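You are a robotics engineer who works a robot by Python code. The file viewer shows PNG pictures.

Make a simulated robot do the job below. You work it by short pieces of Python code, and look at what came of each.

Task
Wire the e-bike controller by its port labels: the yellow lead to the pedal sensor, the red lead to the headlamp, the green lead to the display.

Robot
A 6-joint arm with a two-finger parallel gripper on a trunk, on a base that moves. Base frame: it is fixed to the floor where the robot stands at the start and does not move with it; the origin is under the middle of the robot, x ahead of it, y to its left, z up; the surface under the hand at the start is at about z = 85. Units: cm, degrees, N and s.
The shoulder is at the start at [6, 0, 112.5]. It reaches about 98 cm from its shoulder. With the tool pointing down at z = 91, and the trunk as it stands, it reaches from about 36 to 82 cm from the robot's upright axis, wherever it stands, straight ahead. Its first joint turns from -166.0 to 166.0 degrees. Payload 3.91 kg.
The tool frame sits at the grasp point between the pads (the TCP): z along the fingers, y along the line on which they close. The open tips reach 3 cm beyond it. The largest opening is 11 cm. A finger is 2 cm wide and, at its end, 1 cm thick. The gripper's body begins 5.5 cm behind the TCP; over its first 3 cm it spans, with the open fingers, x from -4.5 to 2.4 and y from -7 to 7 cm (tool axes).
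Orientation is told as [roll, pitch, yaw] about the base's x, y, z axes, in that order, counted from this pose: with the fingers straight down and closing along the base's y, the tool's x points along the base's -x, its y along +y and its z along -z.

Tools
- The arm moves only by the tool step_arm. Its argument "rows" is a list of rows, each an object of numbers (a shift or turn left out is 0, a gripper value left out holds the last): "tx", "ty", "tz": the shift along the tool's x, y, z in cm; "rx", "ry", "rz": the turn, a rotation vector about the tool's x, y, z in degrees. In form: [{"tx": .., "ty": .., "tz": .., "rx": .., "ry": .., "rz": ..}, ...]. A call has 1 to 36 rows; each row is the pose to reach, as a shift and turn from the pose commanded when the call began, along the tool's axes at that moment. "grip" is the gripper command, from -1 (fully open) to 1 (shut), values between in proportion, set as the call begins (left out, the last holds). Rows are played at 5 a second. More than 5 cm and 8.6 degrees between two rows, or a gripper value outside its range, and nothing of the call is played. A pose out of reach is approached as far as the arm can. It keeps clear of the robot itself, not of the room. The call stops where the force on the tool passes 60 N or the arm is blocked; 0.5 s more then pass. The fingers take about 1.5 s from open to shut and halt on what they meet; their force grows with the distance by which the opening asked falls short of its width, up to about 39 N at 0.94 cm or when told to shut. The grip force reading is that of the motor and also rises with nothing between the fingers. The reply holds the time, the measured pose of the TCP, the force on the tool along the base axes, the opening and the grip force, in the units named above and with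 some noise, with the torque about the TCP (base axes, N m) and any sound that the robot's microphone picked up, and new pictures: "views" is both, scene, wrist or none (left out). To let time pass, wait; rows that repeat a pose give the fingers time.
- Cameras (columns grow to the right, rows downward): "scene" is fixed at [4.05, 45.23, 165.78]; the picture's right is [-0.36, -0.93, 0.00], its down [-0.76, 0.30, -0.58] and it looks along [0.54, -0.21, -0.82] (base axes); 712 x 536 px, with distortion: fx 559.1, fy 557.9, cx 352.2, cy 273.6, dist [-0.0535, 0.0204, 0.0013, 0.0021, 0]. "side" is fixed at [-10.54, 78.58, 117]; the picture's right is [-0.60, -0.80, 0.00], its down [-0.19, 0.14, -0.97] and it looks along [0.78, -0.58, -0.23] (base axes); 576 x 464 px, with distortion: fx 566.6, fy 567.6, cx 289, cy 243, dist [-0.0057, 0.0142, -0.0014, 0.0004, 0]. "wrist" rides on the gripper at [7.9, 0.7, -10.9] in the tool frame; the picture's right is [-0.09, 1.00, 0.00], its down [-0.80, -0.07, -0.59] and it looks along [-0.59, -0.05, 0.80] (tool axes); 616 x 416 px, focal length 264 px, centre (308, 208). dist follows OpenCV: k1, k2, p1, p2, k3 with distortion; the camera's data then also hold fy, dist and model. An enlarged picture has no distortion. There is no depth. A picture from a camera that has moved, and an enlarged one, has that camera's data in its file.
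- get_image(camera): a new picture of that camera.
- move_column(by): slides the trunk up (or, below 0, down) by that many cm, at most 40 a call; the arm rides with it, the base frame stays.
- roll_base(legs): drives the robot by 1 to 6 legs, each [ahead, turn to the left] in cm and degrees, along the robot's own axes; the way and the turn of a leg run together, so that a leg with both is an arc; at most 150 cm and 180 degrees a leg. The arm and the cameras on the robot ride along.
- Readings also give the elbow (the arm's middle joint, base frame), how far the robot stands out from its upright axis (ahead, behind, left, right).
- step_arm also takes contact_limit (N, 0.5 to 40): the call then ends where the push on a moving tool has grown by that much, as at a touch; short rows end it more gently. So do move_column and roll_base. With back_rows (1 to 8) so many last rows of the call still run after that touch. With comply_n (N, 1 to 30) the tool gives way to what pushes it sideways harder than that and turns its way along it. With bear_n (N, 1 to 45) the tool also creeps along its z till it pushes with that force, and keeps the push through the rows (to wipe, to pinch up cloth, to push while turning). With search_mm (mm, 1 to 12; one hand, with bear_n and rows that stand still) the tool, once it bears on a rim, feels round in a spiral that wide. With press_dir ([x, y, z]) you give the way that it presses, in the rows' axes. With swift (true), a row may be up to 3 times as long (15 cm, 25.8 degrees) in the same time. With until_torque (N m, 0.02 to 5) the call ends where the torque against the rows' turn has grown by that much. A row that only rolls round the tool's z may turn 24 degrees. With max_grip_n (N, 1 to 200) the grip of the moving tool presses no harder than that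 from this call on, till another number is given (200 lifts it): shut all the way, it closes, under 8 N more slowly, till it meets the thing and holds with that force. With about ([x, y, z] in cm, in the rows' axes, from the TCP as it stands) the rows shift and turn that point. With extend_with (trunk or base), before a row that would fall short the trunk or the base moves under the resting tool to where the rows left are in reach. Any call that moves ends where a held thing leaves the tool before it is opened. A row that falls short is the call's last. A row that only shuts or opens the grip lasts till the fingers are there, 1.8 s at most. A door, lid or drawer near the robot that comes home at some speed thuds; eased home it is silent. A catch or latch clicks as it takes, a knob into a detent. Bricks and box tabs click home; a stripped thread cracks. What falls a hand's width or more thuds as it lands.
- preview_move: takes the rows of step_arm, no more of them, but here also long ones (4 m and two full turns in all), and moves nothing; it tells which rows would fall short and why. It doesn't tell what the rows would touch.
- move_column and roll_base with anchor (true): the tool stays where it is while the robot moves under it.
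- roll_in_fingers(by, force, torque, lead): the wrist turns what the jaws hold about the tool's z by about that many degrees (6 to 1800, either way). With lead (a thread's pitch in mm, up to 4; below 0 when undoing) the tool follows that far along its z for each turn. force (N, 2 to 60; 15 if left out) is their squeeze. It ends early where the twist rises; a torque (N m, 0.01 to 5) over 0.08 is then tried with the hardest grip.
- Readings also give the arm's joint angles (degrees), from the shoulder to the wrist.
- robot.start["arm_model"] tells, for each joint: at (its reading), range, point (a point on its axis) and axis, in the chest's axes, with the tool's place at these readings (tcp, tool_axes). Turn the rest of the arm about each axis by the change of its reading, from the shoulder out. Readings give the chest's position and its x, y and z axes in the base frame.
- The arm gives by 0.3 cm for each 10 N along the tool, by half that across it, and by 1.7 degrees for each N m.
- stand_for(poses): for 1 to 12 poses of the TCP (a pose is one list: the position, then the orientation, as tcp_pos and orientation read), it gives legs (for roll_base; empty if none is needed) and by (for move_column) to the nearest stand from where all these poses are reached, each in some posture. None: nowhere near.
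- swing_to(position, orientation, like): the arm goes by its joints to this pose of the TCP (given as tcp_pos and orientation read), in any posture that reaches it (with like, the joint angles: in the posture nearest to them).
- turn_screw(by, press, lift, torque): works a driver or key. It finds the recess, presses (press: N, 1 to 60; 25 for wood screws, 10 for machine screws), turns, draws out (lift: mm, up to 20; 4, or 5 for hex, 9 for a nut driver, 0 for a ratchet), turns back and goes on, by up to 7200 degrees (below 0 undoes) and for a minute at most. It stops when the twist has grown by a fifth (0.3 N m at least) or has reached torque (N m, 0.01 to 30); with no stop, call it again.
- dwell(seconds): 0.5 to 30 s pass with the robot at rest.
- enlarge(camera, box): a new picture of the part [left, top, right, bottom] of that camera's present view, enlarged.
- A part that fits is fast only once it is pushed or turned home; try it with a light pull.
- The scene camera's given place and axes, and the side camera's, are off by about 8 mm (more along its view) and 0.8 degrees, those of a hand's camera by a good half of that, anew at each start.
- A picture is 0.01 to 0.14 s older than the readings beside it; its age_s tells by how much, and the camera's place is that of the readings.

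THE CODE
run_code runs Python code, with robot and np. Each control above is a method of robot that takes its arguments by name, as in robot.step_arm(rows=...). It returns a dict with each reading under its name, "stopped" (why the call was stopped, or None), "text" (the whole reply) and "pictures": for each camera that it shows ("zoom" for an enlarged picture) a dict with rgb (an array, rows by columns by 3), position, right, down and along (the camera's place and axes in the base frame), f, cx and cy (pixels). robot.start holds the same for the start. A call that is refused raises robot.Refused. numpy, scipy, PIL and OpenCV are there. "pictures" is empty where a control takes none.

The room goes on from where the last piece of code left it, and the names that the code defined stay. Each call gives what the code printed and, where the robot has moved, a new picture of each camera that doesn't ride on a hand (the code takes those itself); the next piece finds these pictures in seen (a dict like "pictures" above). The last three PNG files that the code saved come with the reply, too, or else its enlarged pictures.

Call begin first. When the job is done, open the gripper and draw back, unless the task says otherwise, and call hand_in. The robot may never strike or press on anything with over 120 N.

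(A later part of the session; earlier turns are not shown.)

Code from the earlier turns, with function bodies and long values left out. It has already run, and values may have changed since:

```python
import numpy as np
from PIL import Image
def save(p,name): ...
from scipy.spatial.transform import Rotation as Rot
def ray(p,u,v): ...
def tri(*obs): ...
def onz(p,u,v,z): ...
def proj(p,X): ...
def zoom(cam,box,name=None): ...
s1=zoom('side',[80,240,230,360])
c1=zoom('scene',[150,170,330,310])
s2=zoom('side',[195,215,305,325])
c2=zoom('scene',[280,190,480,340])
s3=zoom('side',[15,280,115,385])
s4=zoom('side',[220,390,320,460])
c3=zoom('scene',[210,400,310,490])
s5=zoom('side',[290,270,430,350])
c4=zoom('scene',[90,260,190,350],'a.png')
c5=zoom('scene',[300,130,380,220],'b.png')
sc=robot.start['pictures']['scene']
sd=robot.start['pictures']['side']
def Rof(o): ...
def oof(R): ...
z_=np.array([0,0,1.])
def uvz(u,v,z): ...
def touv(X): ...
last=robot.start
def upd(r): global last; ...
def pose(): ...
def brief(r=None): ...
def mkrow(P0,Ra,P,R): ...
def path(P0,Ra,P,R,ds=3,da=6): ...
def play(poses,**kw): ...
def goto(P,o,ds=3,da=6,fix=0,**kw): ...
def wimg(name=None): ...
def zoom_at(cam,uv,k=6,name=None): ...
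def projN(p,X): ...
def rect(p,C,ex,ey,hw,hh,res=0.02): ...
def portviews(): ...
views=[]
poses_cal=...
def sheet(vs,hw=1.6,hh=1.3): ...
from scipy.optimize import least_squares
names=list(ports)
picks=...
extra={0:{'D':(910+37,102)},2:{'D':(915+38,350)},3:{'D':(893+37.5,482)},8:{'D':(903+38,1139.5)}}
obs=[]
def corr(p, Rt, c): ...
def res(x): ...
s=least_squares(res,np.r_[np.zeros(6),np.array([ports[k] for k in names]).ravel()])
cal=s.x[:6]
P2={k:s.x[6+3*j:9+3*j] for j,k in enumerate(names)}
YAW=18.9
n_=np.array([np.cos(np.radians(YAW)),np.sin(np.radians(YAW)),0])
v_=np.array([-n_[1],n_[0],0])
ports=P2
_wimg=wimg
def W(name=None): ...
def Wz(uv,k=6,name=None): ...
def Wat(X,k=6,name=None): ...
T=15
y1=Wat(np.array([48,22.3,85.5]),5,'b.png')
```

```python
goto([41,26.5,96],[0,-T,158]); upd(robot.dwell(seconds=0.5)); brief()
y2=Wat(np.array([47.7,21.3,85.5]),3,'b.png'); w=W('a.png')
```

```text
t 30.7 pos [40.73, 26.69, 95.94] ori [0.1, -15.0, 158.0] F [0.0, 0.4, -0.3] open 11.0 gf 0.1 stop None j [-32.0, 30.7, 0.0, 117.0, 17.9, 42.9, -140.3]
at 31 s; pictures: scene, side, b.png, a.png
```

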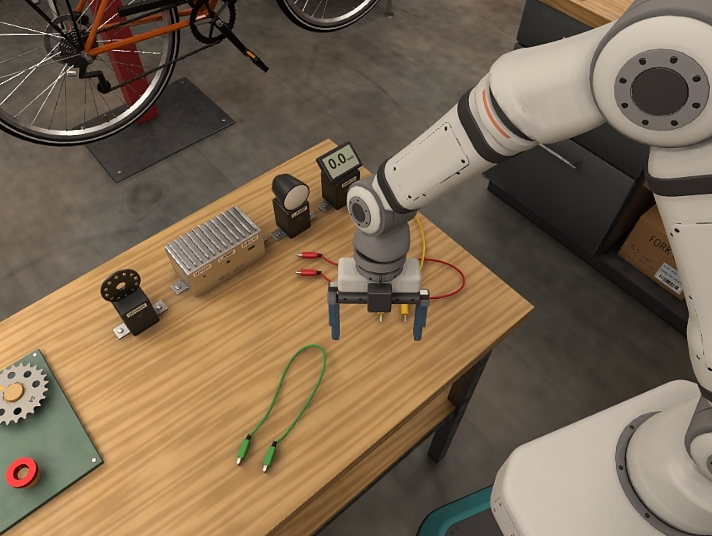

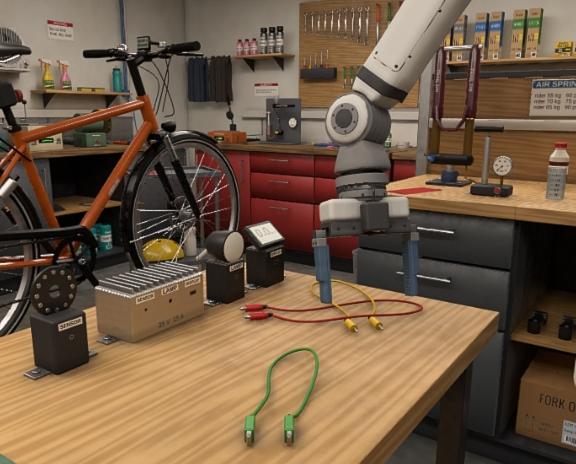

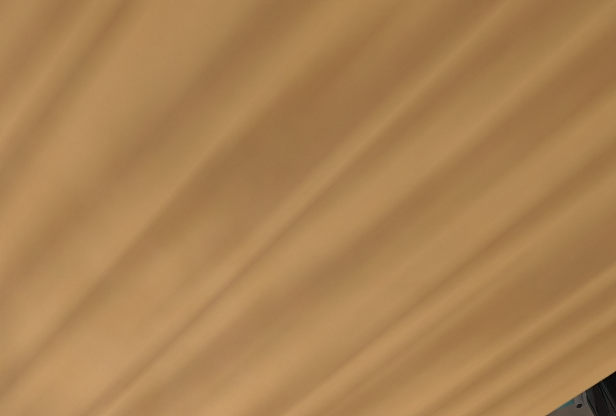

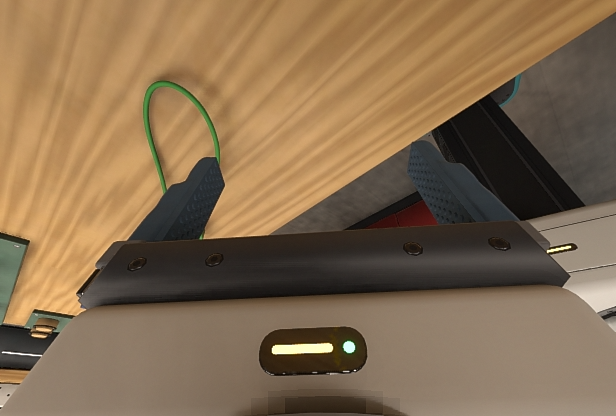

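```python
def G(op): return float(np.clip(1-op/5.5,-1,1))
goto([42,27,89.5],[0,-T,158],grip=G(3),fix=1); brief()
P0,Ra=pose()
r=play(path(P0,Ra,P0-2.5*z_,Ra,ds=0.1),contact_limit=2.5); brief()
brief(upd(robot.dwell(seconds=0.6)))
fs=zoom_at('side',proj(sd,pose()[0]-1.5*z_),6,'a.png'); fc=zoom_at('scene',proj(sc,pose()[0]-1.5*z_),6,'b.png'); Pt,Rt=pose()
goto([44,26,95],[0,-T,158]); goto([48.5,16,95],[0,-T,158]); upd(robot.dwell(seconds=0.5)); brief()
y2=Wat(np.array([47.7,21.3,85.5]),4,'c.png')
```

```text
t 32.5 pos [42.05, 27.11, 89.64] ori [0.2, -14.8, 157.7] F [-1.1, -1.3, 1.3] open 3.0 gf 0.0 stop None j [-31.6, 39.5, 0.0, 114.4, 20.1, 36.8, -143.4]
STOPPED stopped in row 16: the force on the tool changed by as much as was asked; the commanded pose now lies on the row's line, as far along as the tool got
t 36.2 pos [41.85, 26.97, 88.17] ori [0.1, -14.9, 158.2] F [-0.1, -0.1, 0.3] open 3.0 gf 0.1 stop stopped in row 16: the force on the tool changed by as much as was asked; the commanded pose now lies on the row's line, as far along as the tool got j [-31.6, 41.1, 0.0, 114.5, 20.8, 35.3, -144.8]
t 36.8 pos [41.85, 26.97, 88.17] ori [0.1, -14.9, 158.2] F [-0.9, 0.1, 0.2] open 3.0 gf 0.1 stop None j [-31.6, 41.1, 0.0, 114.5, 20.8, 35.3, -144.8]
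t 39.6 pos [48.35, 15.97, 94.89] ori [0.0, -14.8, 158.2] F [-0.5, -0.3, -0.3] open 3.0 gf 0.0 stop None j [-16.6, 34.3, 0.0, 112.3, 12.7, 45.8, -151.6]
at 40 s; pictures: scene, side, a.png, b.png, c.png
```

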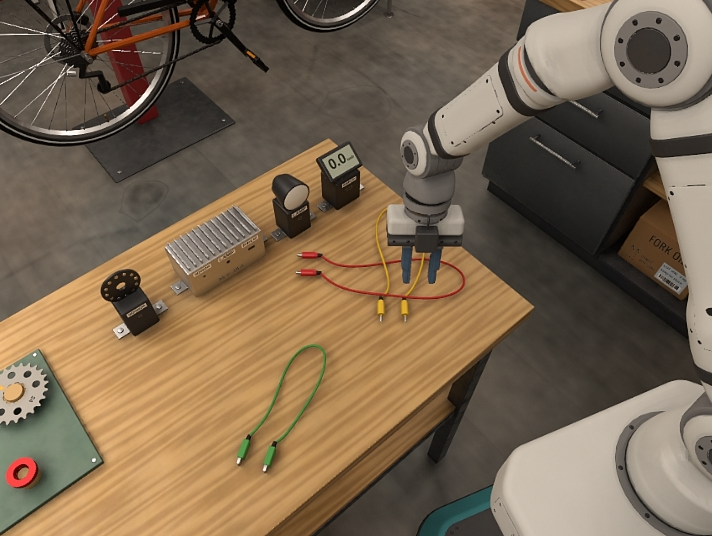

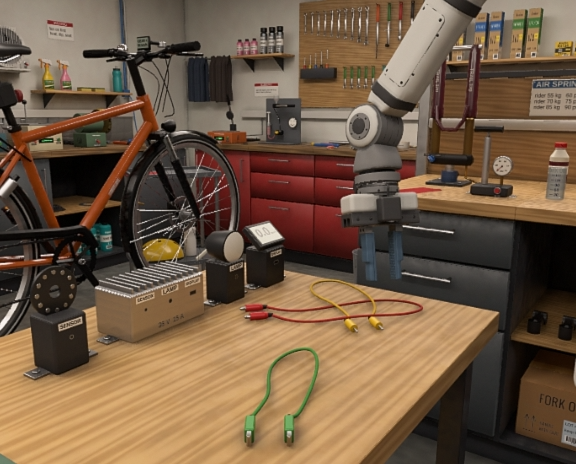

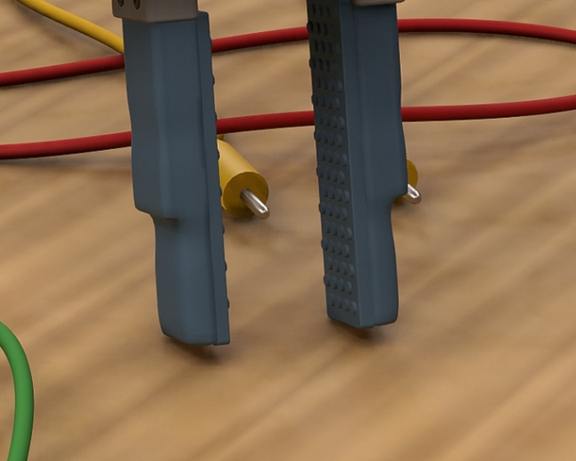

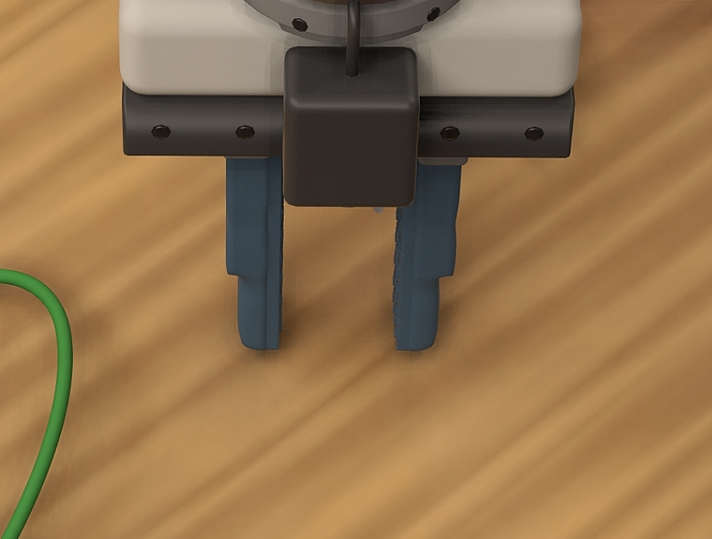

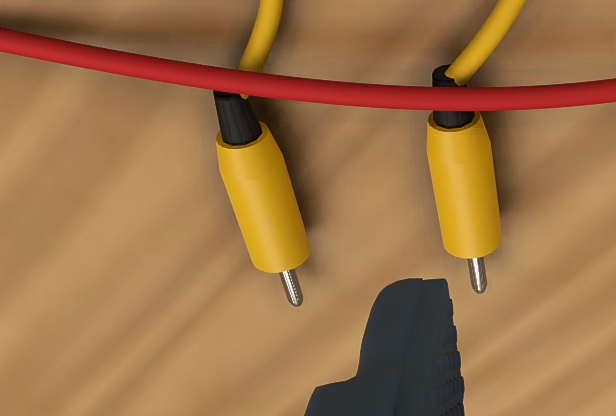

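```python
a=tri((y1,317,326),(y2,297,304)); b=tri((y1,542,309),(y2,479,291)); print(a,b)
a2=tri((y1,306.5,103),(y2,238,135)); b2=tri((y1,567,80),(y2,452,119)); print(a2,b2)
print(np.linalg.norm(a[0]-a2[0]),np.linalg.norm(b[0]-b2[0]))
for A,B in((a,a2),(b,b2)):
    d=A[0]-B[0]; print(np.degrees(np.arctan2(d[1],d[0])))
ZA=85.6
print('width',onz(y1,273,200,ZA)-onz(y1,349,200,ZA))
print('front',onz(y1,278,265,ZA),onz(y1,349,261,ZA),'taper',onz(y1,270,143,ZA),onz(y1,347,140,ZA))
# PnP refinement of the fixed cameras
Xs=[ports['cS'],ports['cL'],ports['cD'],ports['L'],ports['S'],ports['D'],a[0],b[0]]
so=[(s1,253,267),(s1,347.5,233),(s1,433.5,201),(s2,231.5,258),(s3,316.5,249.5),(s2,397.5,197),(s5,277,319),(s5,381,308)]
co=[(c1,222,410),(c1,314,353.5),(c1,402,300.5),(c1,587.5,188),(c4,357.5,334.5),(c5,410,350),(c2,360,471),(c2,446,471)]
calf={}
for nm,oo in (('side',so),('scene',co)):
    def rs(c):
        r=[]
        for X,(p,u,v) in zip(Xs,oo):
            q=corr(p,np.eye(3),c); r+=list((projN(q,X)-[u,v])/q['f']*((X-q['position'])@q['along'])/0.04)
        return np.r_[r,c[:3]/0.8,c[3:]/0.8]
    s=least_squares(rs,np.zeros(6)); calf[nm]=s.x; print(nm,s.x,s.fun[:-6]*0.4)
def F(cam,X,k=6,name=None):
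    base=corr(robot.start['pictures'][cam],np.eye(3),calf[cam])
    return corr(zoom_at(cam,proj(base,X),k,name),np.eye(3),calf[cam])
def fx(p,cam): return corr(p,np.eye(3),calf[cam])
print('green',tri((fx(s4,'side'),165,325),(fx(c3,'scene'),229,385)))
print('red tips',tri((fx(s2,'side'),246,394),(fx(c2,'scene'),62,234)))
```

```text
(array([45.58, 23.23, 85.18]), array([0.01, 0.01])) (array([44.17, 19.41, 85.36]), array([0., 0.]))
(array([49.57, 21.58, 85.42]), array([0., 0.])) (array([48.07, 17.82, 85.48]), array([0.01, 0.01]))
4.327773677570175 4.2219595236629415
157.57064264940894
157.84262013535377
width [0.58 1.12 0.  ]
front [47.3 23.2 85.6] [46.81 22.07 85.6 ] taper [49.34 22.34 85.6 ] [48.82 21.22 85.6 ]
side [-1.74 -1.19  0.12  0.38 -0.95  0.43] [-0.52  0.31 -0.49 -0.18 -0.55  0.17 -0.36 -0.11  1.1  -0.41  0.31 -0.09  0.25  1.26  0.3  -0.94]
scene [-3.22 -2.12 -0.49  1.33 -1.54  0.54] [-0.25 -0.4  -0.64  0.18 -0.74 -0.02 -0.86 -0.11  1.67 -0.99 -0.7  -0.25  0.61  1.73  0.99 -0.08]
green (array([30.94, 51.45, 85.36]), array([0.08, 0.08]))
red tips (array([64.53, 32.02, 85.39]), array([0.01, 0.01]))
at 40 s; pictures: none, as the robot has not moved
```

```python
# raw wrist pictures for y1,y2 : undo the correction by storing their tool rotation
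R_y1=Rof([0.1,-15.2,158.1]); R_y2=Rof([0.0,-14.8,158.2])
def uncorr(q,Rt,c):
    A=np.stack([q['right'],q['down'],q['along']],1)@Rot.from_rotvec(c[3:6],degrees=True).as_matrix().T
    p=dict(q); p['position']=q['position']-Rt@c[:3]; p['right'],p['down'],p['along']=A.T; return p
y1r=uncorr(y1,R_y1,cal); y2r=uncorr(y2,R_y2,cal)
pn=names+['ya','yb']
wobs=[(i,k,p,uv,views[i][0][1]) for i,k,p,uv in obs]+[(9,'ya',y1r,np.array([317,326.]),R_y1),(9,'yb',y1r,np.array([542,309.]),R_y1),(10,'ya',y2r,np.array([297,304.]),R_y2),(10,'yb',y2r,np.array([479,291.]),R_y2)]
fk=['cS','cL','cD','L','S','D','ya','yb']
def e_(q,X,uv,s): return list((projN(q,X)-uv)/q['f']*((X-q['position'])@q['along'])/s)
def res(x):
    c=x[:6]; cs=x[6:12]; cc=x[12:18]; hg=x[18]; Pp=dict(zip(pn,x[19:43].reshape(-1,3))); dv=x[43:].reshape(-1,3); r=[]
    for i,k,p,uv,Rr in wobs:
        q=corr(p,Rr,c); q['position']=q['position']+dv[i]; r+=e_(q,Pp[k],uv,0.015)
    for oo,cf in((so,cs),(co,cc)):
        for k,(p,u,v) in zip(fk,oo): r+=e_(corr(p,np.eye(3),cf),Pp[k],np.array([u,v]),0.04)
    for p,cf,uvs in((fs,cs,[(229,344),(360,328)]),(fc,cc,[(279,349),(397,350)])):
        for sg,uv in zip((-1,1),uvs): r+=e_(corr(p,np.eye(3),cf),Pt+Rt@np.array([-1,sg*hg,3]),np.array(uv),0.08)
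    r+=[(Pp['ya'][2]-85.58)/0.08,(Pp['yb'][2]-85.58)/0.08]
    return np.r_[r,c[:3]/0.4,c[3:]/0.5,cs[:3]/0.8,cs[3:]/0.8,cc[:3]/0.8,cc[3:]/0.8,dv.ravel()/0.05]
x0=np.r_[cal,np.zeros(12),1.5,np.array([ports[k] for k in names]+[a[0],b[0]]).ravel(),np.zeros(33)]
s=least_squares(res,x0); x=s.x
print(x[:6],x[6:12],x[12:18],x[18]); print(2*s.cost,len(s.fun)-len(x))
for k,X in zip(pn,x[19:43].reshape(-1,3)): print(k,X,touv(X))
print(x[43:].reshape(-1,3)); print(s.fun[2*len(wobs):2*len(wobs)+42])
```

```text
[-0.56 -0.28 -0.14 -0.22 -0.   -0.36] [-0.15 -0.3   0.22  0.29  0.04 -0.23] [-1.12  0.18  0.39  0.61  0.17  0.1 ] 1.5762719440386648
47.84995661769424 105
S [58.94 60.18 89.41] [75.26 37.85 89.41]
cS [62.85 48.66 89.42] [75.23 25.67 89.42]
cL [64.39 44.12 89.43] [75.21 20.89 89.43]
cD [65.93 39.58 89.43] [75.2  16.09 89.43]
L [69.38 29.48 89.43] [75.18  5.41 89.43]
D [73.13 18.41 89.44] [75.16 -6.27 89.44]
ya [45.89 23.19 85.52] [50.93  7.08 85.52]
yb [44.4  19.45 85.57] [48.31  4.02 85.57]
[[ 0.03 -0.05  0.  ]
 [ 0.07 -0.   -0.05]
 [-0.01 -0.01 -0.  ]
 [-0.02 -0.    0.08]
 [ 0.04 -0.05 -0.06]
 [-0.07  0.08 -0.08]
 [-0.02  0.03  0.02]
 [-0.05  0.02  0.02]
 [-0.01 -0.03  0.05]
 [-0.03 -0.01 -0.  ]
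 [ 0.01  0.03  0.04]]
[ 0.02  0.26 -0.11 -0.36 -0.03  0.17 -0.3  -0.08  0.07  0.    0.37 -0.05 -0.19  0.57 -0.35 -0.1   0.05 -0.23 -0.32  0.63 -0.01 -0.18 -0.11 -0.52  0.46 -0.33
 -0.34  0.06  0.6  -0.2   0.05 -0.33  0.62 -0.6   0.47 -0.26 -0.46  1.21 -0.28  1.08 -0.72 -0.18]
at 40 s; pictures: none, as the robot has not moved
```

```python
cal=x[:6].copy(); calf={'side':x[6:12].copy(),'scene':x[12:18].copy()}
PP=dict(zip(pn,x[19:43].reshape(-1,3).copy())); ports={k:PP[k] for k in names}
YAW=18.8
n_=np.array([np.cos(np.radians(YAW)),np.sin(np.radians(YAW)),0]); v_=np.array([-n_[1],n_[0],0])
ZT=84.95
def hd(y): return np.array([np.cos(np.radians(y)),np.sin(np.radians(y)),0])
dT=np.array([-np.cos(np.radians(T)),0,np.sin(np.radians(T))])
def grasp_pose(tip,yaw,back,ztcp):
    R=Rof([0,-T,yaw]); g=np.array(tip)-back*hd(yaw); zg=(ztcp-g[2])/np.cos(np.radians(T))
    return g-R@np.array([0,0,zg]),R
Pg,Rg=grasp_pose(PP['ya'],157.6,2.8,88.2)
goto(Pg+4*z_,Rg,fix=2); print(pose()[0]-Pg,last['orientation'])
goto(Pg+0.3*z_,Rg,ds=0.6,contact_limit=4); print(pose()[0]-Pg,last['orientation'])
for i in range(2):
    play([(Pg+0.3*z_,Rg)]*2); print(pose()[0]-Pg,last['orientation'])
g1=Wat(PP['ya']-2*hd(157.6),4,'a.png'); g2=F('side',PP['ya'],6,'b.png')
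```

```text
[-0.13 -0.04  3.8 ] [0.0, -15.3, 157.2]
[-0.05  0.03  0.38] [0.0, -14.8, 157.6]
[-0.03  0.04  0.36] [0.0, -14.8, 157.6]
[ 0.21 -0.16  0.29] [0.1, -15.4, 157.5]
at 45 s; pictures: scene, side, a.png, b.png
```

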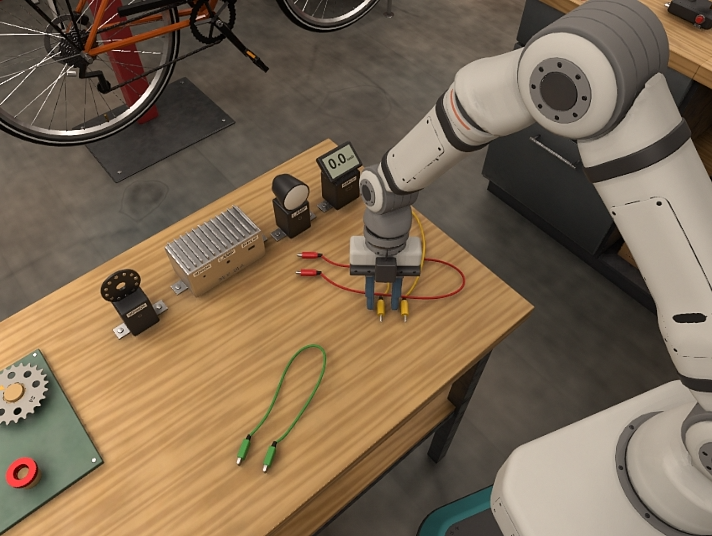

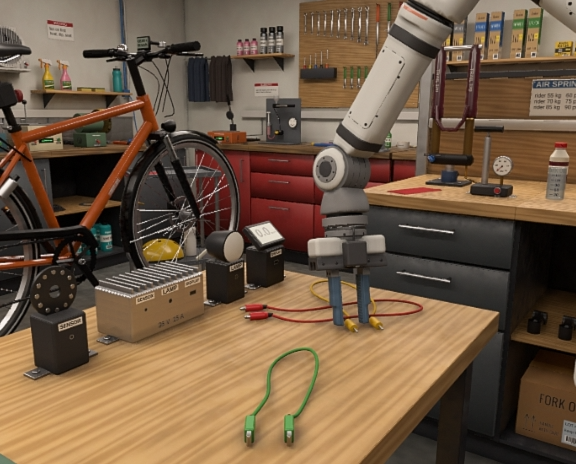

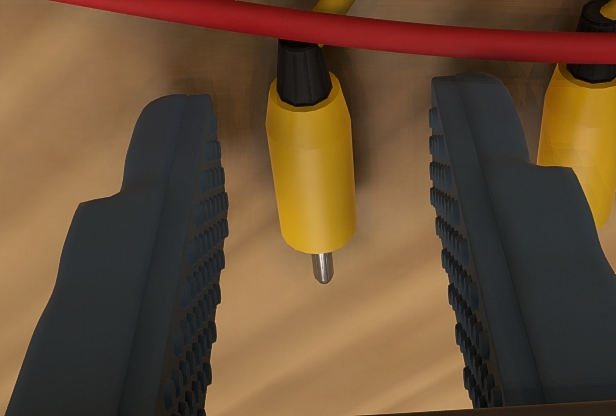

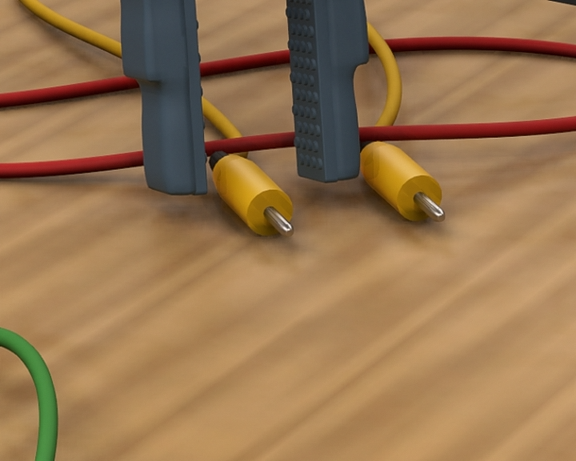

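```python
Pg2=Pg+0.05*hd(157.6)
P0,Ra=pose()
play(path(P0,Ra,Pg2-0.02*z_,Ra,ds=0.1),contact_limit=3); print(pose()[0]-Pg,last['orientation']); brief(upd(robot.dwell(seconds=0.6)))
print(pose()[0]-Pg)
```

```text
STOPPED stopped in row 5: the force on the tool changed by as much as was asked; the commanded pose now lies on the row's line, as far along as the tool got
[-0.09 -0.21 -0.02] [0.0, -15.3, 157.6]
t 47.0 pos [49.05, 21.64, 88.18] ori [0.0, -15.3, 157.6] F [-0.4, 0.4, 0.5] open 3.0 gf 0.1 stop None j [-22.3, 44.5, 0.0, 106.4, 16.3, 41.4, -148.8]
[-0.09 -0.21 -0.02]
at 47 s; pictures: scene, side
```

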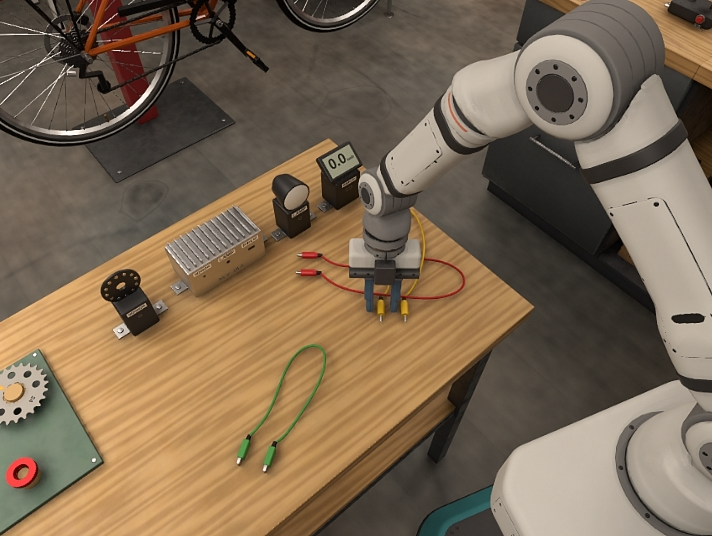

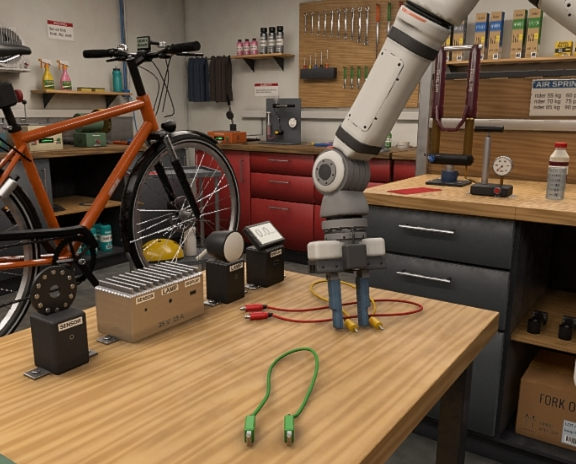

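```python
def hold(n=1,**kw): return upd(robot.step_arm(rows=[{'tx':0}]*n,**kw))
hold(8,grip=1,max_grip_n=35); brief()
P0,Ra=pose(); goto(P0+1.2*z_+1.5*hd(157.6),Ra,ds=0.5); hold(2); brief()
Pq,Rq=pose()
tip_t=np.array([0,0,2.72])+2.8*dT
h1=Wat(Pq+Rq@(tip_t-1.8*dT),4,'a.png'); h2=F('side',Pq+Rq@tip_t,6,'b.png'); h3=F('scene',Pq+Rq@tip_t,6,'c.png')
for h in (h1,h2,h3): print(projN(h,Pq+Rq@tip_t))
```

```text
t 49.3 pos [49.2, 21.88, 88.34] ori [0.0, -15.4, 157.6] F [0.6, -0.4, -0.4] open 1.06 gf 34.5 stop None j [-22.3, 44.4, 0.0, 106.3, 16.3, 41.6, -148.8]
t 50.9 pos [47.78, 22.4, 89.33] ori [0.0, -15.4, 157.6] F [-0.8, 0.1, -0.4] open 1.06 gf 34.8 stop None j [-23.5, 42.2, 0.0, 108.5, 16.7, 41.4, -147.9]
[316.9 281.1]
[290.15 231.14]
[357.89 268.88]
at 51 s; pictures: scene, side, a.png, b.png, c.png
```

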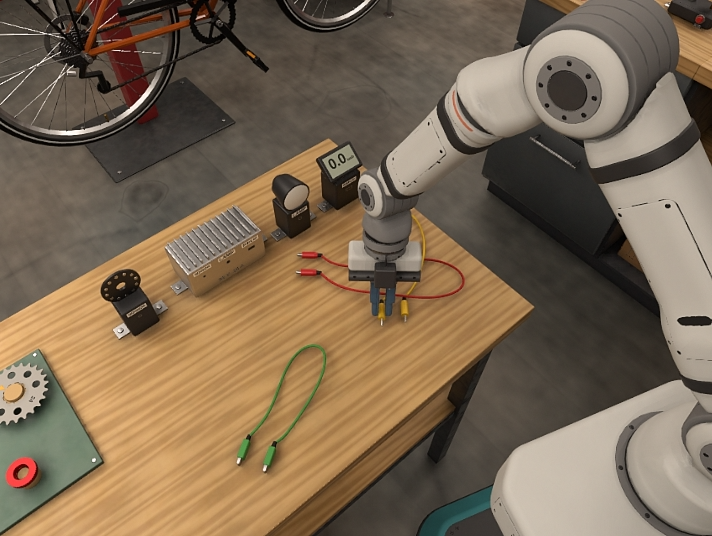

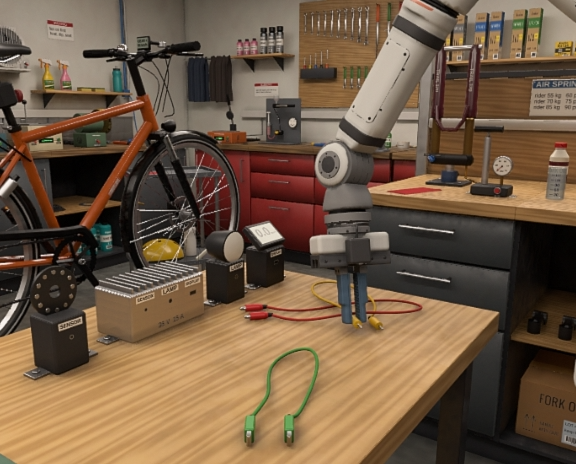

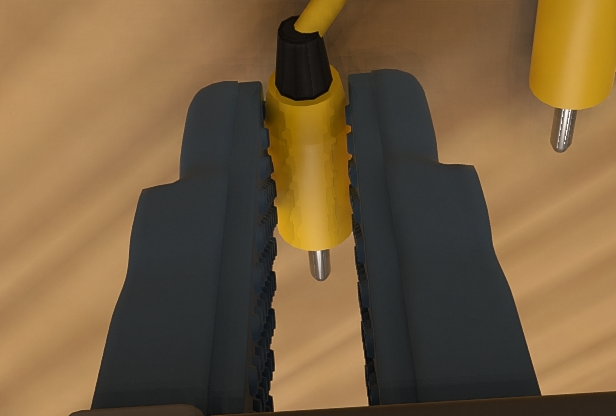

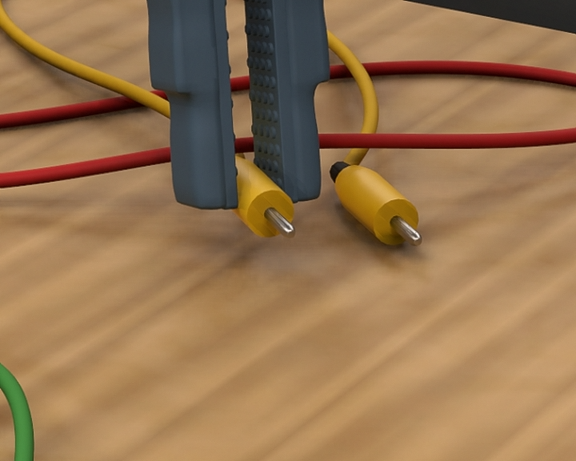

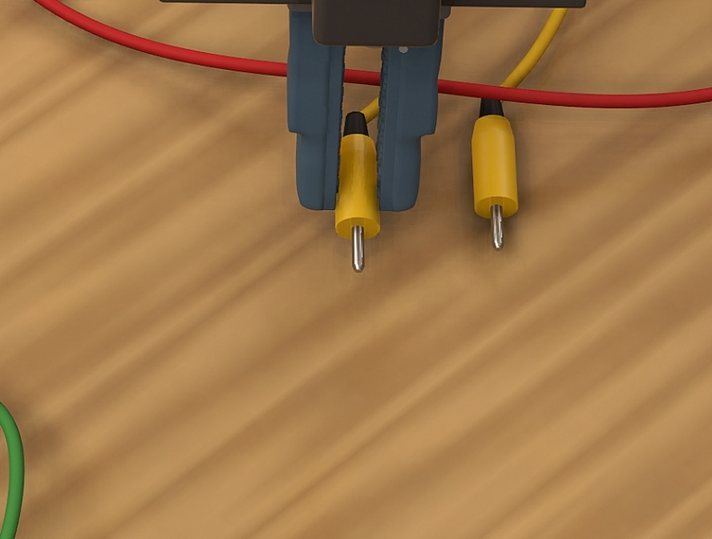

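```python
def tl(X): return Rq.T@(X-Pq)
tp=tri((h1,320,279),(h2,290.5,232),(h3,358,270)); print(tp,tl(tp[0]),tip_t)
fr=tri((h2,272,214),(h3,357,228)); print(fr,tl(fr[0]))
bk=tri((h1,300,30),(h3,355.5,117)); print(bk,tl(bk[0]))
d=tp[0]-bk[0]; print(np.linalg.norm(d),Rq.T@d/np.linalg.norm(d),dT,np.linalg.norm(tp[0]-fr[0]))
tip_t=tl(tp[0])
def tipnow(): P,R=pose(); return P+R@tip_t
def tip_pose(X,yaw,tilt=None,roll=0):
    R=Rof([roll,-(T if tilt is None else tilt),yaw]); return np.array(X)-R@tip_t,R
def via(wps,ds=1.5,da=5,**kw):
    P0,Ra=pose(); L=[]
    for P,R in wps:
        L+=path(P0,Ra,np.array(P,float),R,ds,da); P0,Ra=np.array(P,float),R
    return play(L,**kw)
print(touv(pose()[0]))
via([(uvz(49.5,9.5,89.6),Rof([0,-T,140])),(uvz(49.5,15,90.5),Rof([0,-T,105])),(uvz(54,21,92),Rof([0,-T,65]))]); brief()
```

```text
(array([44.51, 23.72, 86.69]), array([0.03, 0.02, 0.02])) [-2.69  0.02  3.48] [-2.7   0.    3.44]
(array([45.74, 23.22, 86.67]), array([0.03, 0.03])) [-1.41  0.02  3.15]
(array([49.17, 21.78, 86.6 ]), array([0.04, 0.04])) [2.19 0.05 2.22]
5.0472869668765314 [-0.97 -0.    0.25] [-0.97  0.    0.26] 1.3252859546929237
[52.45  5.81 89.33]
t 55.2 pos [44.23, 37.18, 92.29] ori [-0.1, -15.2, 65.1] F [0.1, 0.1, 0.0] open 1.09 gf 34.3 stop None j [-42.0, 36.6, 0.0, 114.0, 20.7, 16.4, -42.2]
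at 55 s; pictures: scene, side
```

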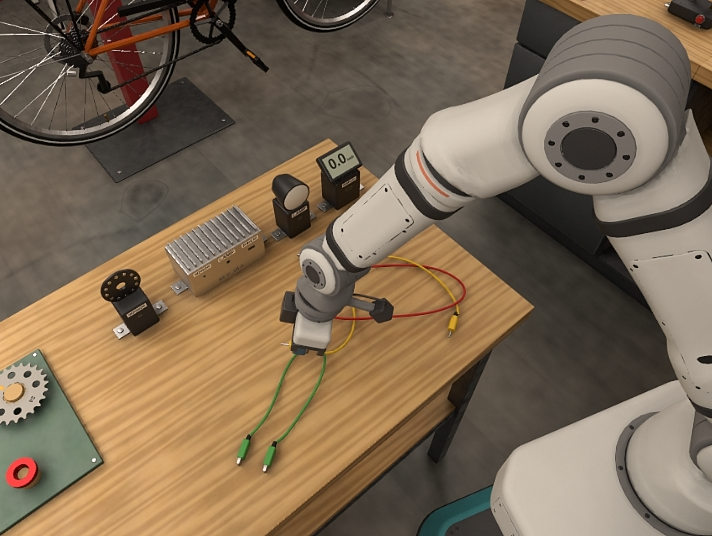

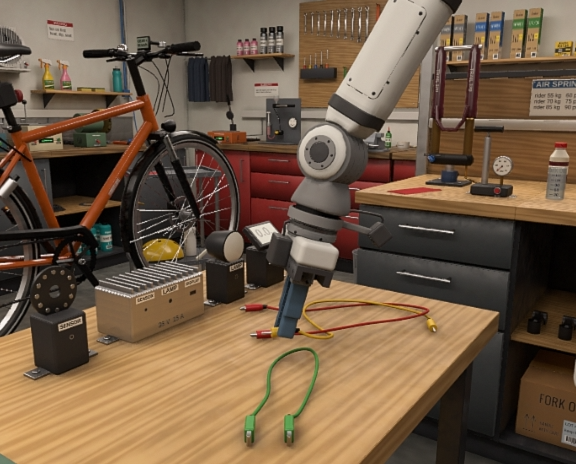

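```python
zoom('scene',[270,230,500,400],'a.png'); zoom('side',[230,260,460,380],'b.png'); W('c.png');
```

```text
at 56 s; pictures: a.png, b.png, c.png
```

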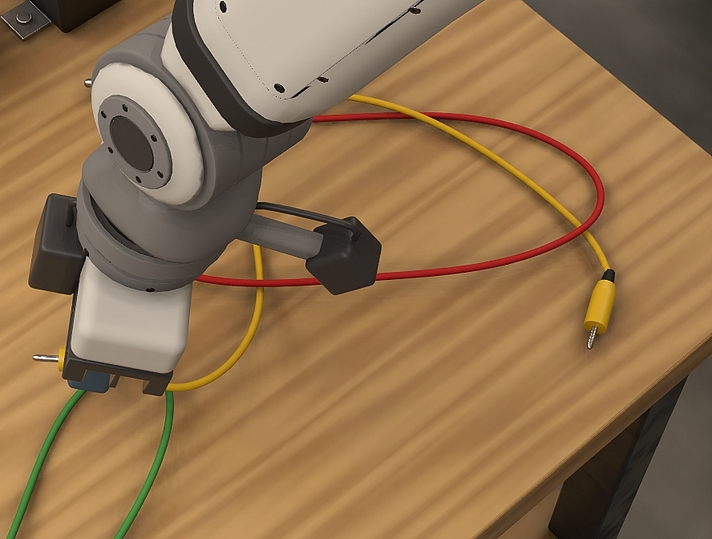

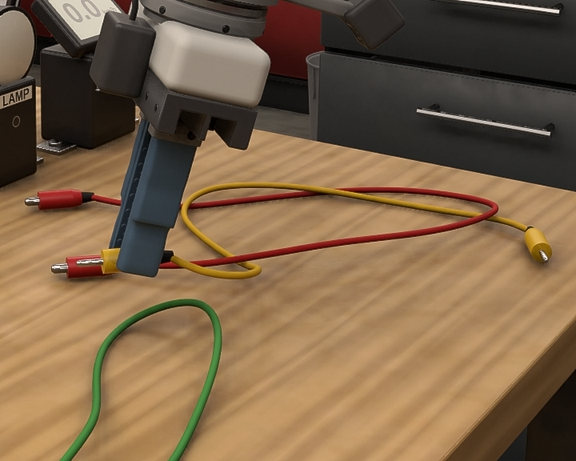

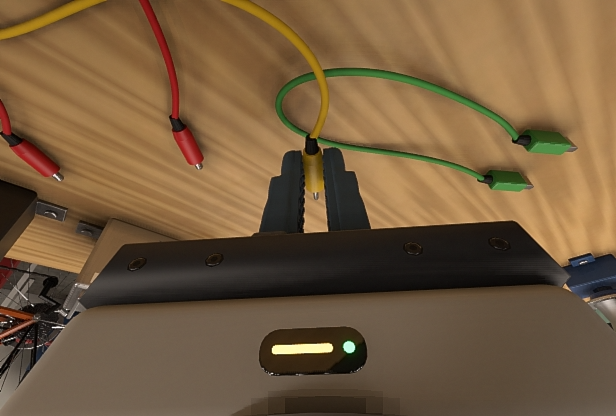

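```python
tgt=ports['cS']
via([tip_pose(tgt-8*n_-0.5*v_+0.3*z_,30),tip_pose(tgt-4*n_,YAW)])
via([tip_pose(tgt-1.5*n_,YAW)],ds=0.5); hold(3); brief(); print(touv(tipnow()-tgt))
def look3(X=None):
    global h1,h2,h3,Pq,Rq
    Pq,Rq=pose(); X=tipnow() if X is None else X
    h1=Wat(X,6,'a.png'); h2=F('side',X,6,'b.png'); h3=F('scene',X,6,'c.png')
    for h in (h1,h2,h3): print('tip',projN(h,tipnow()),'port',projN(h,tgt))
look3()
```

```text
t 60.4 pos [58.02, 46.9, 92.21] ori [0.1, -15.0, 18.5] F [0.5, 0.1, -0.7] open 1.1 gf 34.9 stop None j [-43.9, 53.9, 0.0, 76.5, -10.7, 36.3, 33.2]
[-1.64 -0.09  0.13]
tip [308.92 208.45] port [324.24 287.44]
tip [289.89 230.3 ] port [240.16 222.93]
tip [359.8  271.15] port [327.36 239.43]
at 60 s; pictures: scene, side, a.png, b.png, c.png
```

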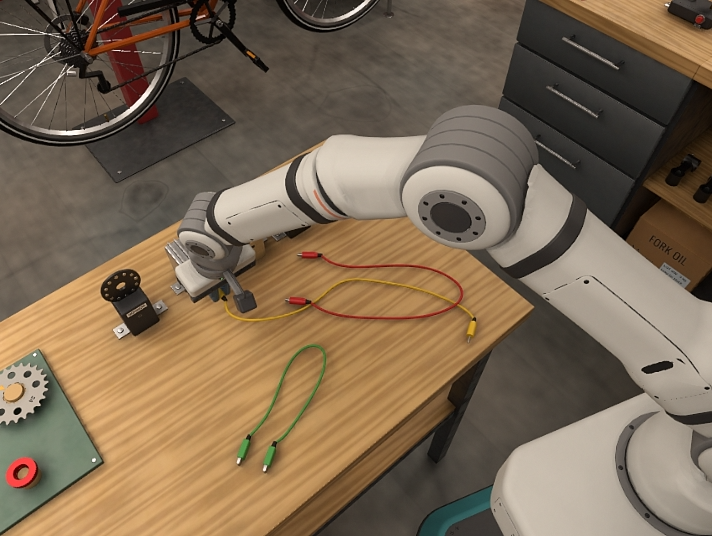

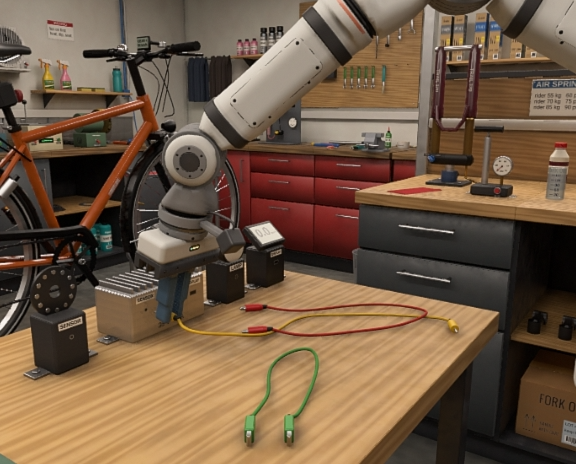

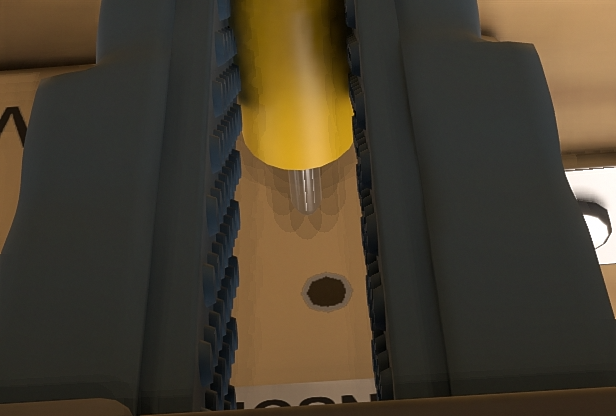

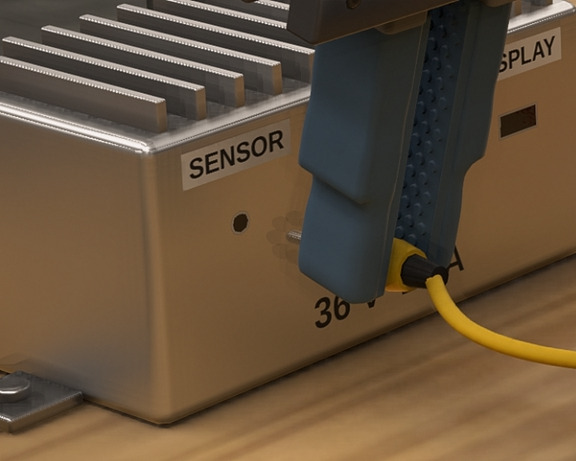

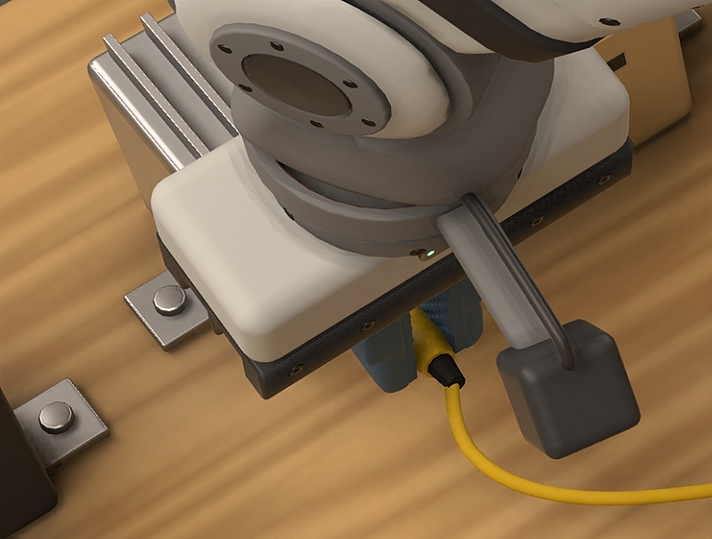

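```python
def offs(t1,t2,p1,p2):
    A=tri((h1,*t1),(h2,*t2)); B=tri((h1,*p1),(h2,*p2)); print('res',A[1],B[1],'tip-port uvz',touv(A[0]-B[0]),'port dev',touv(B[0]-tgt),'tip tool',Rq.T@(A[0]-Pq)); return A[0]-B[0]
e=offs((308,210),(288,236),(327,291.5),(240,223))
def shift(d,ds=0.2,n=2,**kw):
    P0,Ra=pose(); return play(path(P0,Ra,P0+d,Ra,ds)+[(P0+d,Ra)]*n,**kw)
P_before=pose()[0]
shift(-e-0.45*n_); print(touv(pose()[0]-P_before),last['orientation']); look3()
```

```text
res [0.04 0.04] [0.03 0.03] tip-port uvz [-1.5  -0.14 -0.05] port dev [0.   0.02 0.03] tip tool [-2.8  -0.    3.67]
[ 1.06  0.25 -0.04] [0.1, -15.0, 18.5]
tip [308.59 207.26] port [297.14 235.4 ]
tip [286.76 228.92] port [275.3  225.66]
tip [356.78 271.02] port [351.47 257.12]
at 62 s; pictures: scene, side, a.png, b.png, c.png
```

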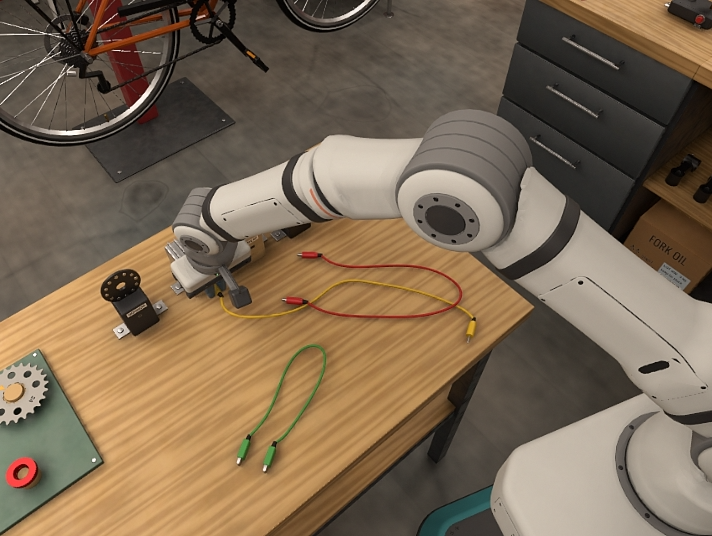

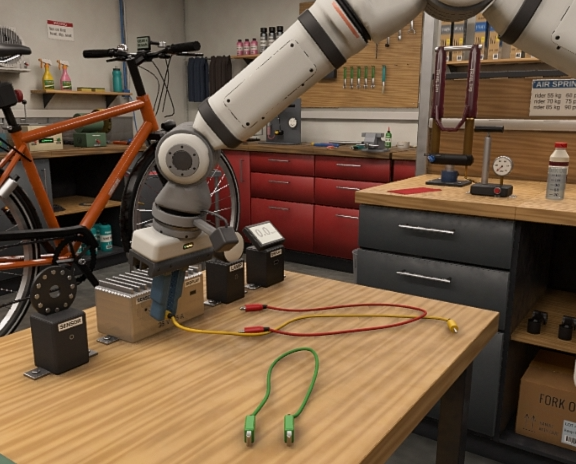

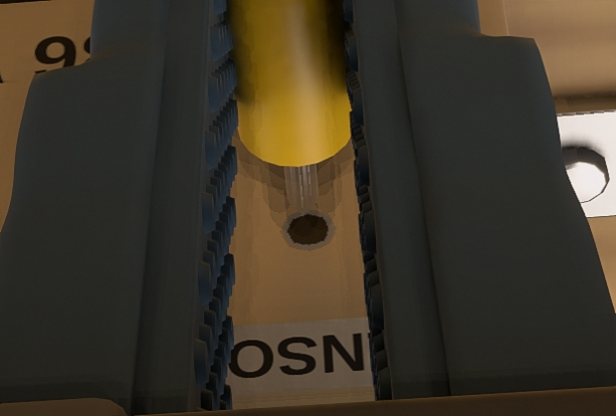

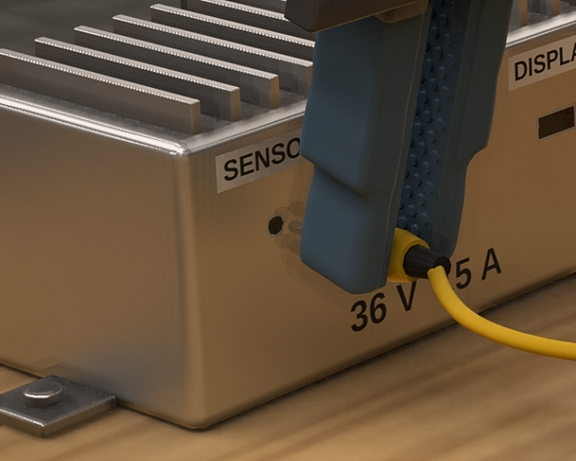

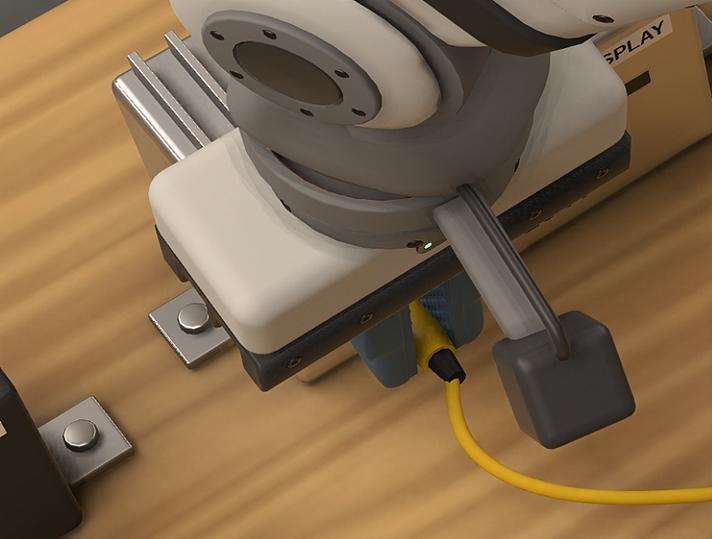

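```python
for i in range(4):
    upd(robot.dwell(seconds=0.5)); print(touv(tipnow()-tgt),last['orientation'],last['wrist_force'])
look3()
```

```text
[-0.59  0.15  0.09] [0.1, -15.0, 18.5] [-0.1, 0.9, -0.1]
[-0.59  0.15  0.1 ] [0.1, -15.0, 18.5] [0.8, -0.4, 0.4]
[-0.6   0.16  0.1 ] [0.1, -15.0, 18.5] [-1.5, 0.8, -0.3]
[-0.59  0.15  0.1 ] [0.1, -15.0, 18.5] [0.8, 0.2, -1.1]
tip [307.73 206.77] port [296.89 234.89]
tip [287.31 228.55] port [275.3  225.66]
tip [357.13 270.98] port [351.47 257.12]
at 64 s; pictures: scene, side, a.png, b.png, c.png
```

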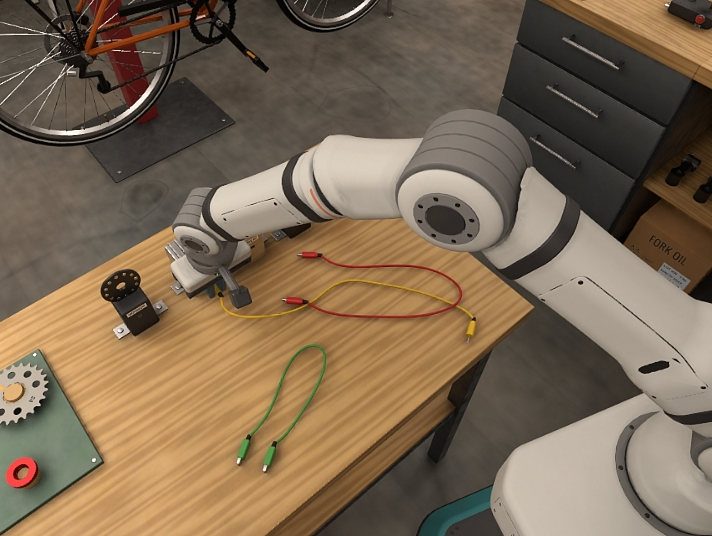

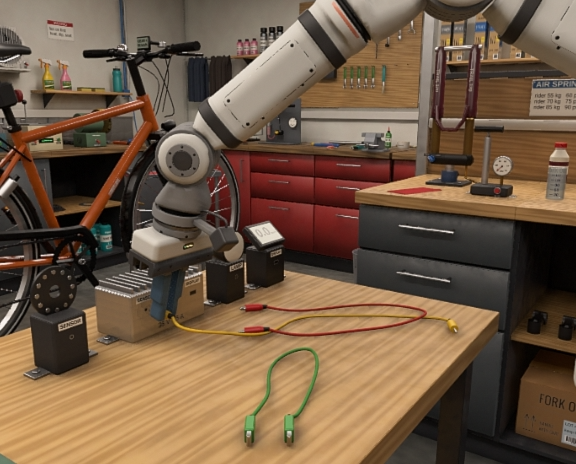

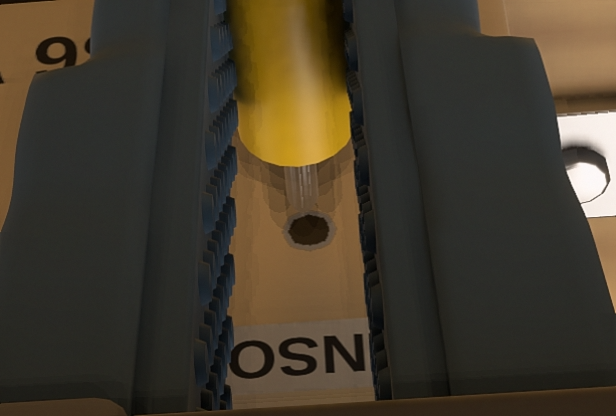

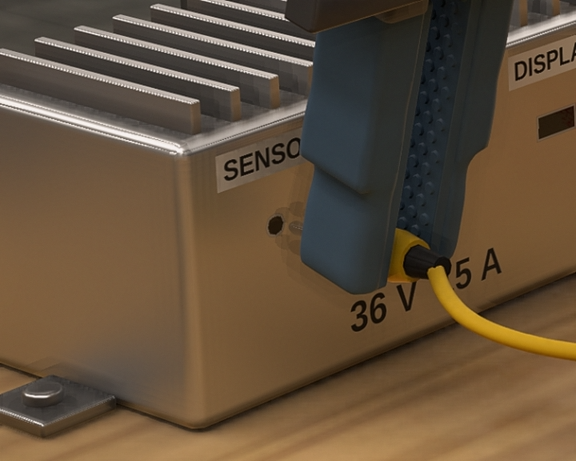

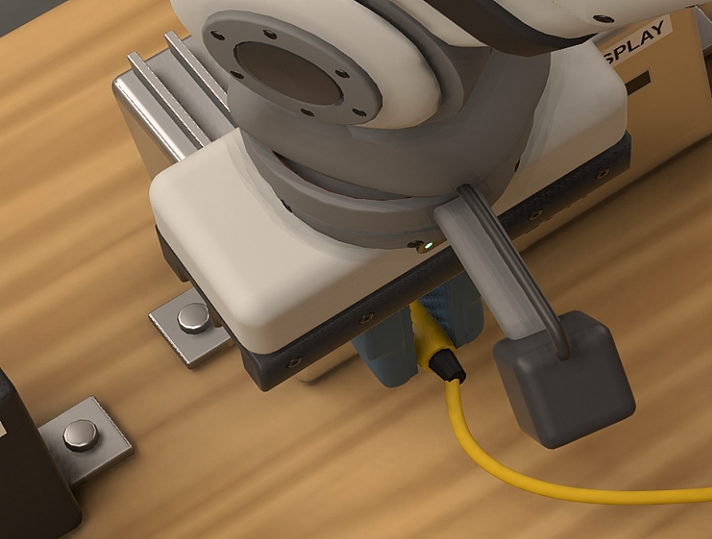

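```python
def push(dist,lim,side=np.zeros(3),step=0.1):
    P0,Ra=pose(); L=[]
    N=int(np.ceil(abs(dist)/step))
    for i in range(1,N+1): L.append((P0+n_*dist*i/N+side*min(1,i/2),Ra))
    r=play(L,contact_limit=lim)
    print('after',touv(tipnow()-tgt),'F',touv(np.array(r['wrist_force'])),[l for l in r['text'].split('\n') if 'sound' in l or 'hear' in l or 'click' in l])
    r=upd(robot.dwell(seconds=0.6)); print('dwell',touv(tipnow()-tgt),'F',touv(np.array(r['wrist_force'])),r['orientation'],r['opening'])
    return r
r=push(1.3,6,side=0.04*z_); print(r['text']); look3(tgt-0.5*n_)
```

```text
after [ 0.54  0.16 -0.02] F [-3.94  2.08 -2.8 ] []
dwell [ 0.55  0.16 -0.02] F [-4.26  1.77 -1.9 ] [0.1, -14.7, 18.7] 1.1
t: 67.7
tcp_pos: [60.03, 47.84, 92.08]
orientation: [0.1, -14.7, 18.7]
wrist_force: [-4.6, 0.3, -1.9]
mean force: [-4.41, -0.13, -1.73]
moment: [-0.04, 0.18, 0.05]
opening: 1.1
gripper_force: 34.5
joint angles: [-43.1, 56.9, 0.0, 70.0, -9.2, 40.0, 30.9]
elbow: [31.81, 24.42, 131.26]
trunk travel left (down, up): [-55.0, 6.0]
robot x, y, heading: [-0.13, 0.07, 0.1]
stands out: [63.3, 26.0, 53.4, 26.3]
chest position: [0.06, 0.02, 112.5]
chest axes: [[1.0, 0.0, 0.0001], [0.0, 1.0, -0.0002], [-0.0001, 0.0002, 1.0]]
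tip [327.65 271.03] port [310.15 240.23]
tip [254.37 223.89] port [275.3  225.66]
tip [333.16 248.59] port [348.14 257.27]
at 68 s; pictures: scene, side, a.png, b.png, c.png
```

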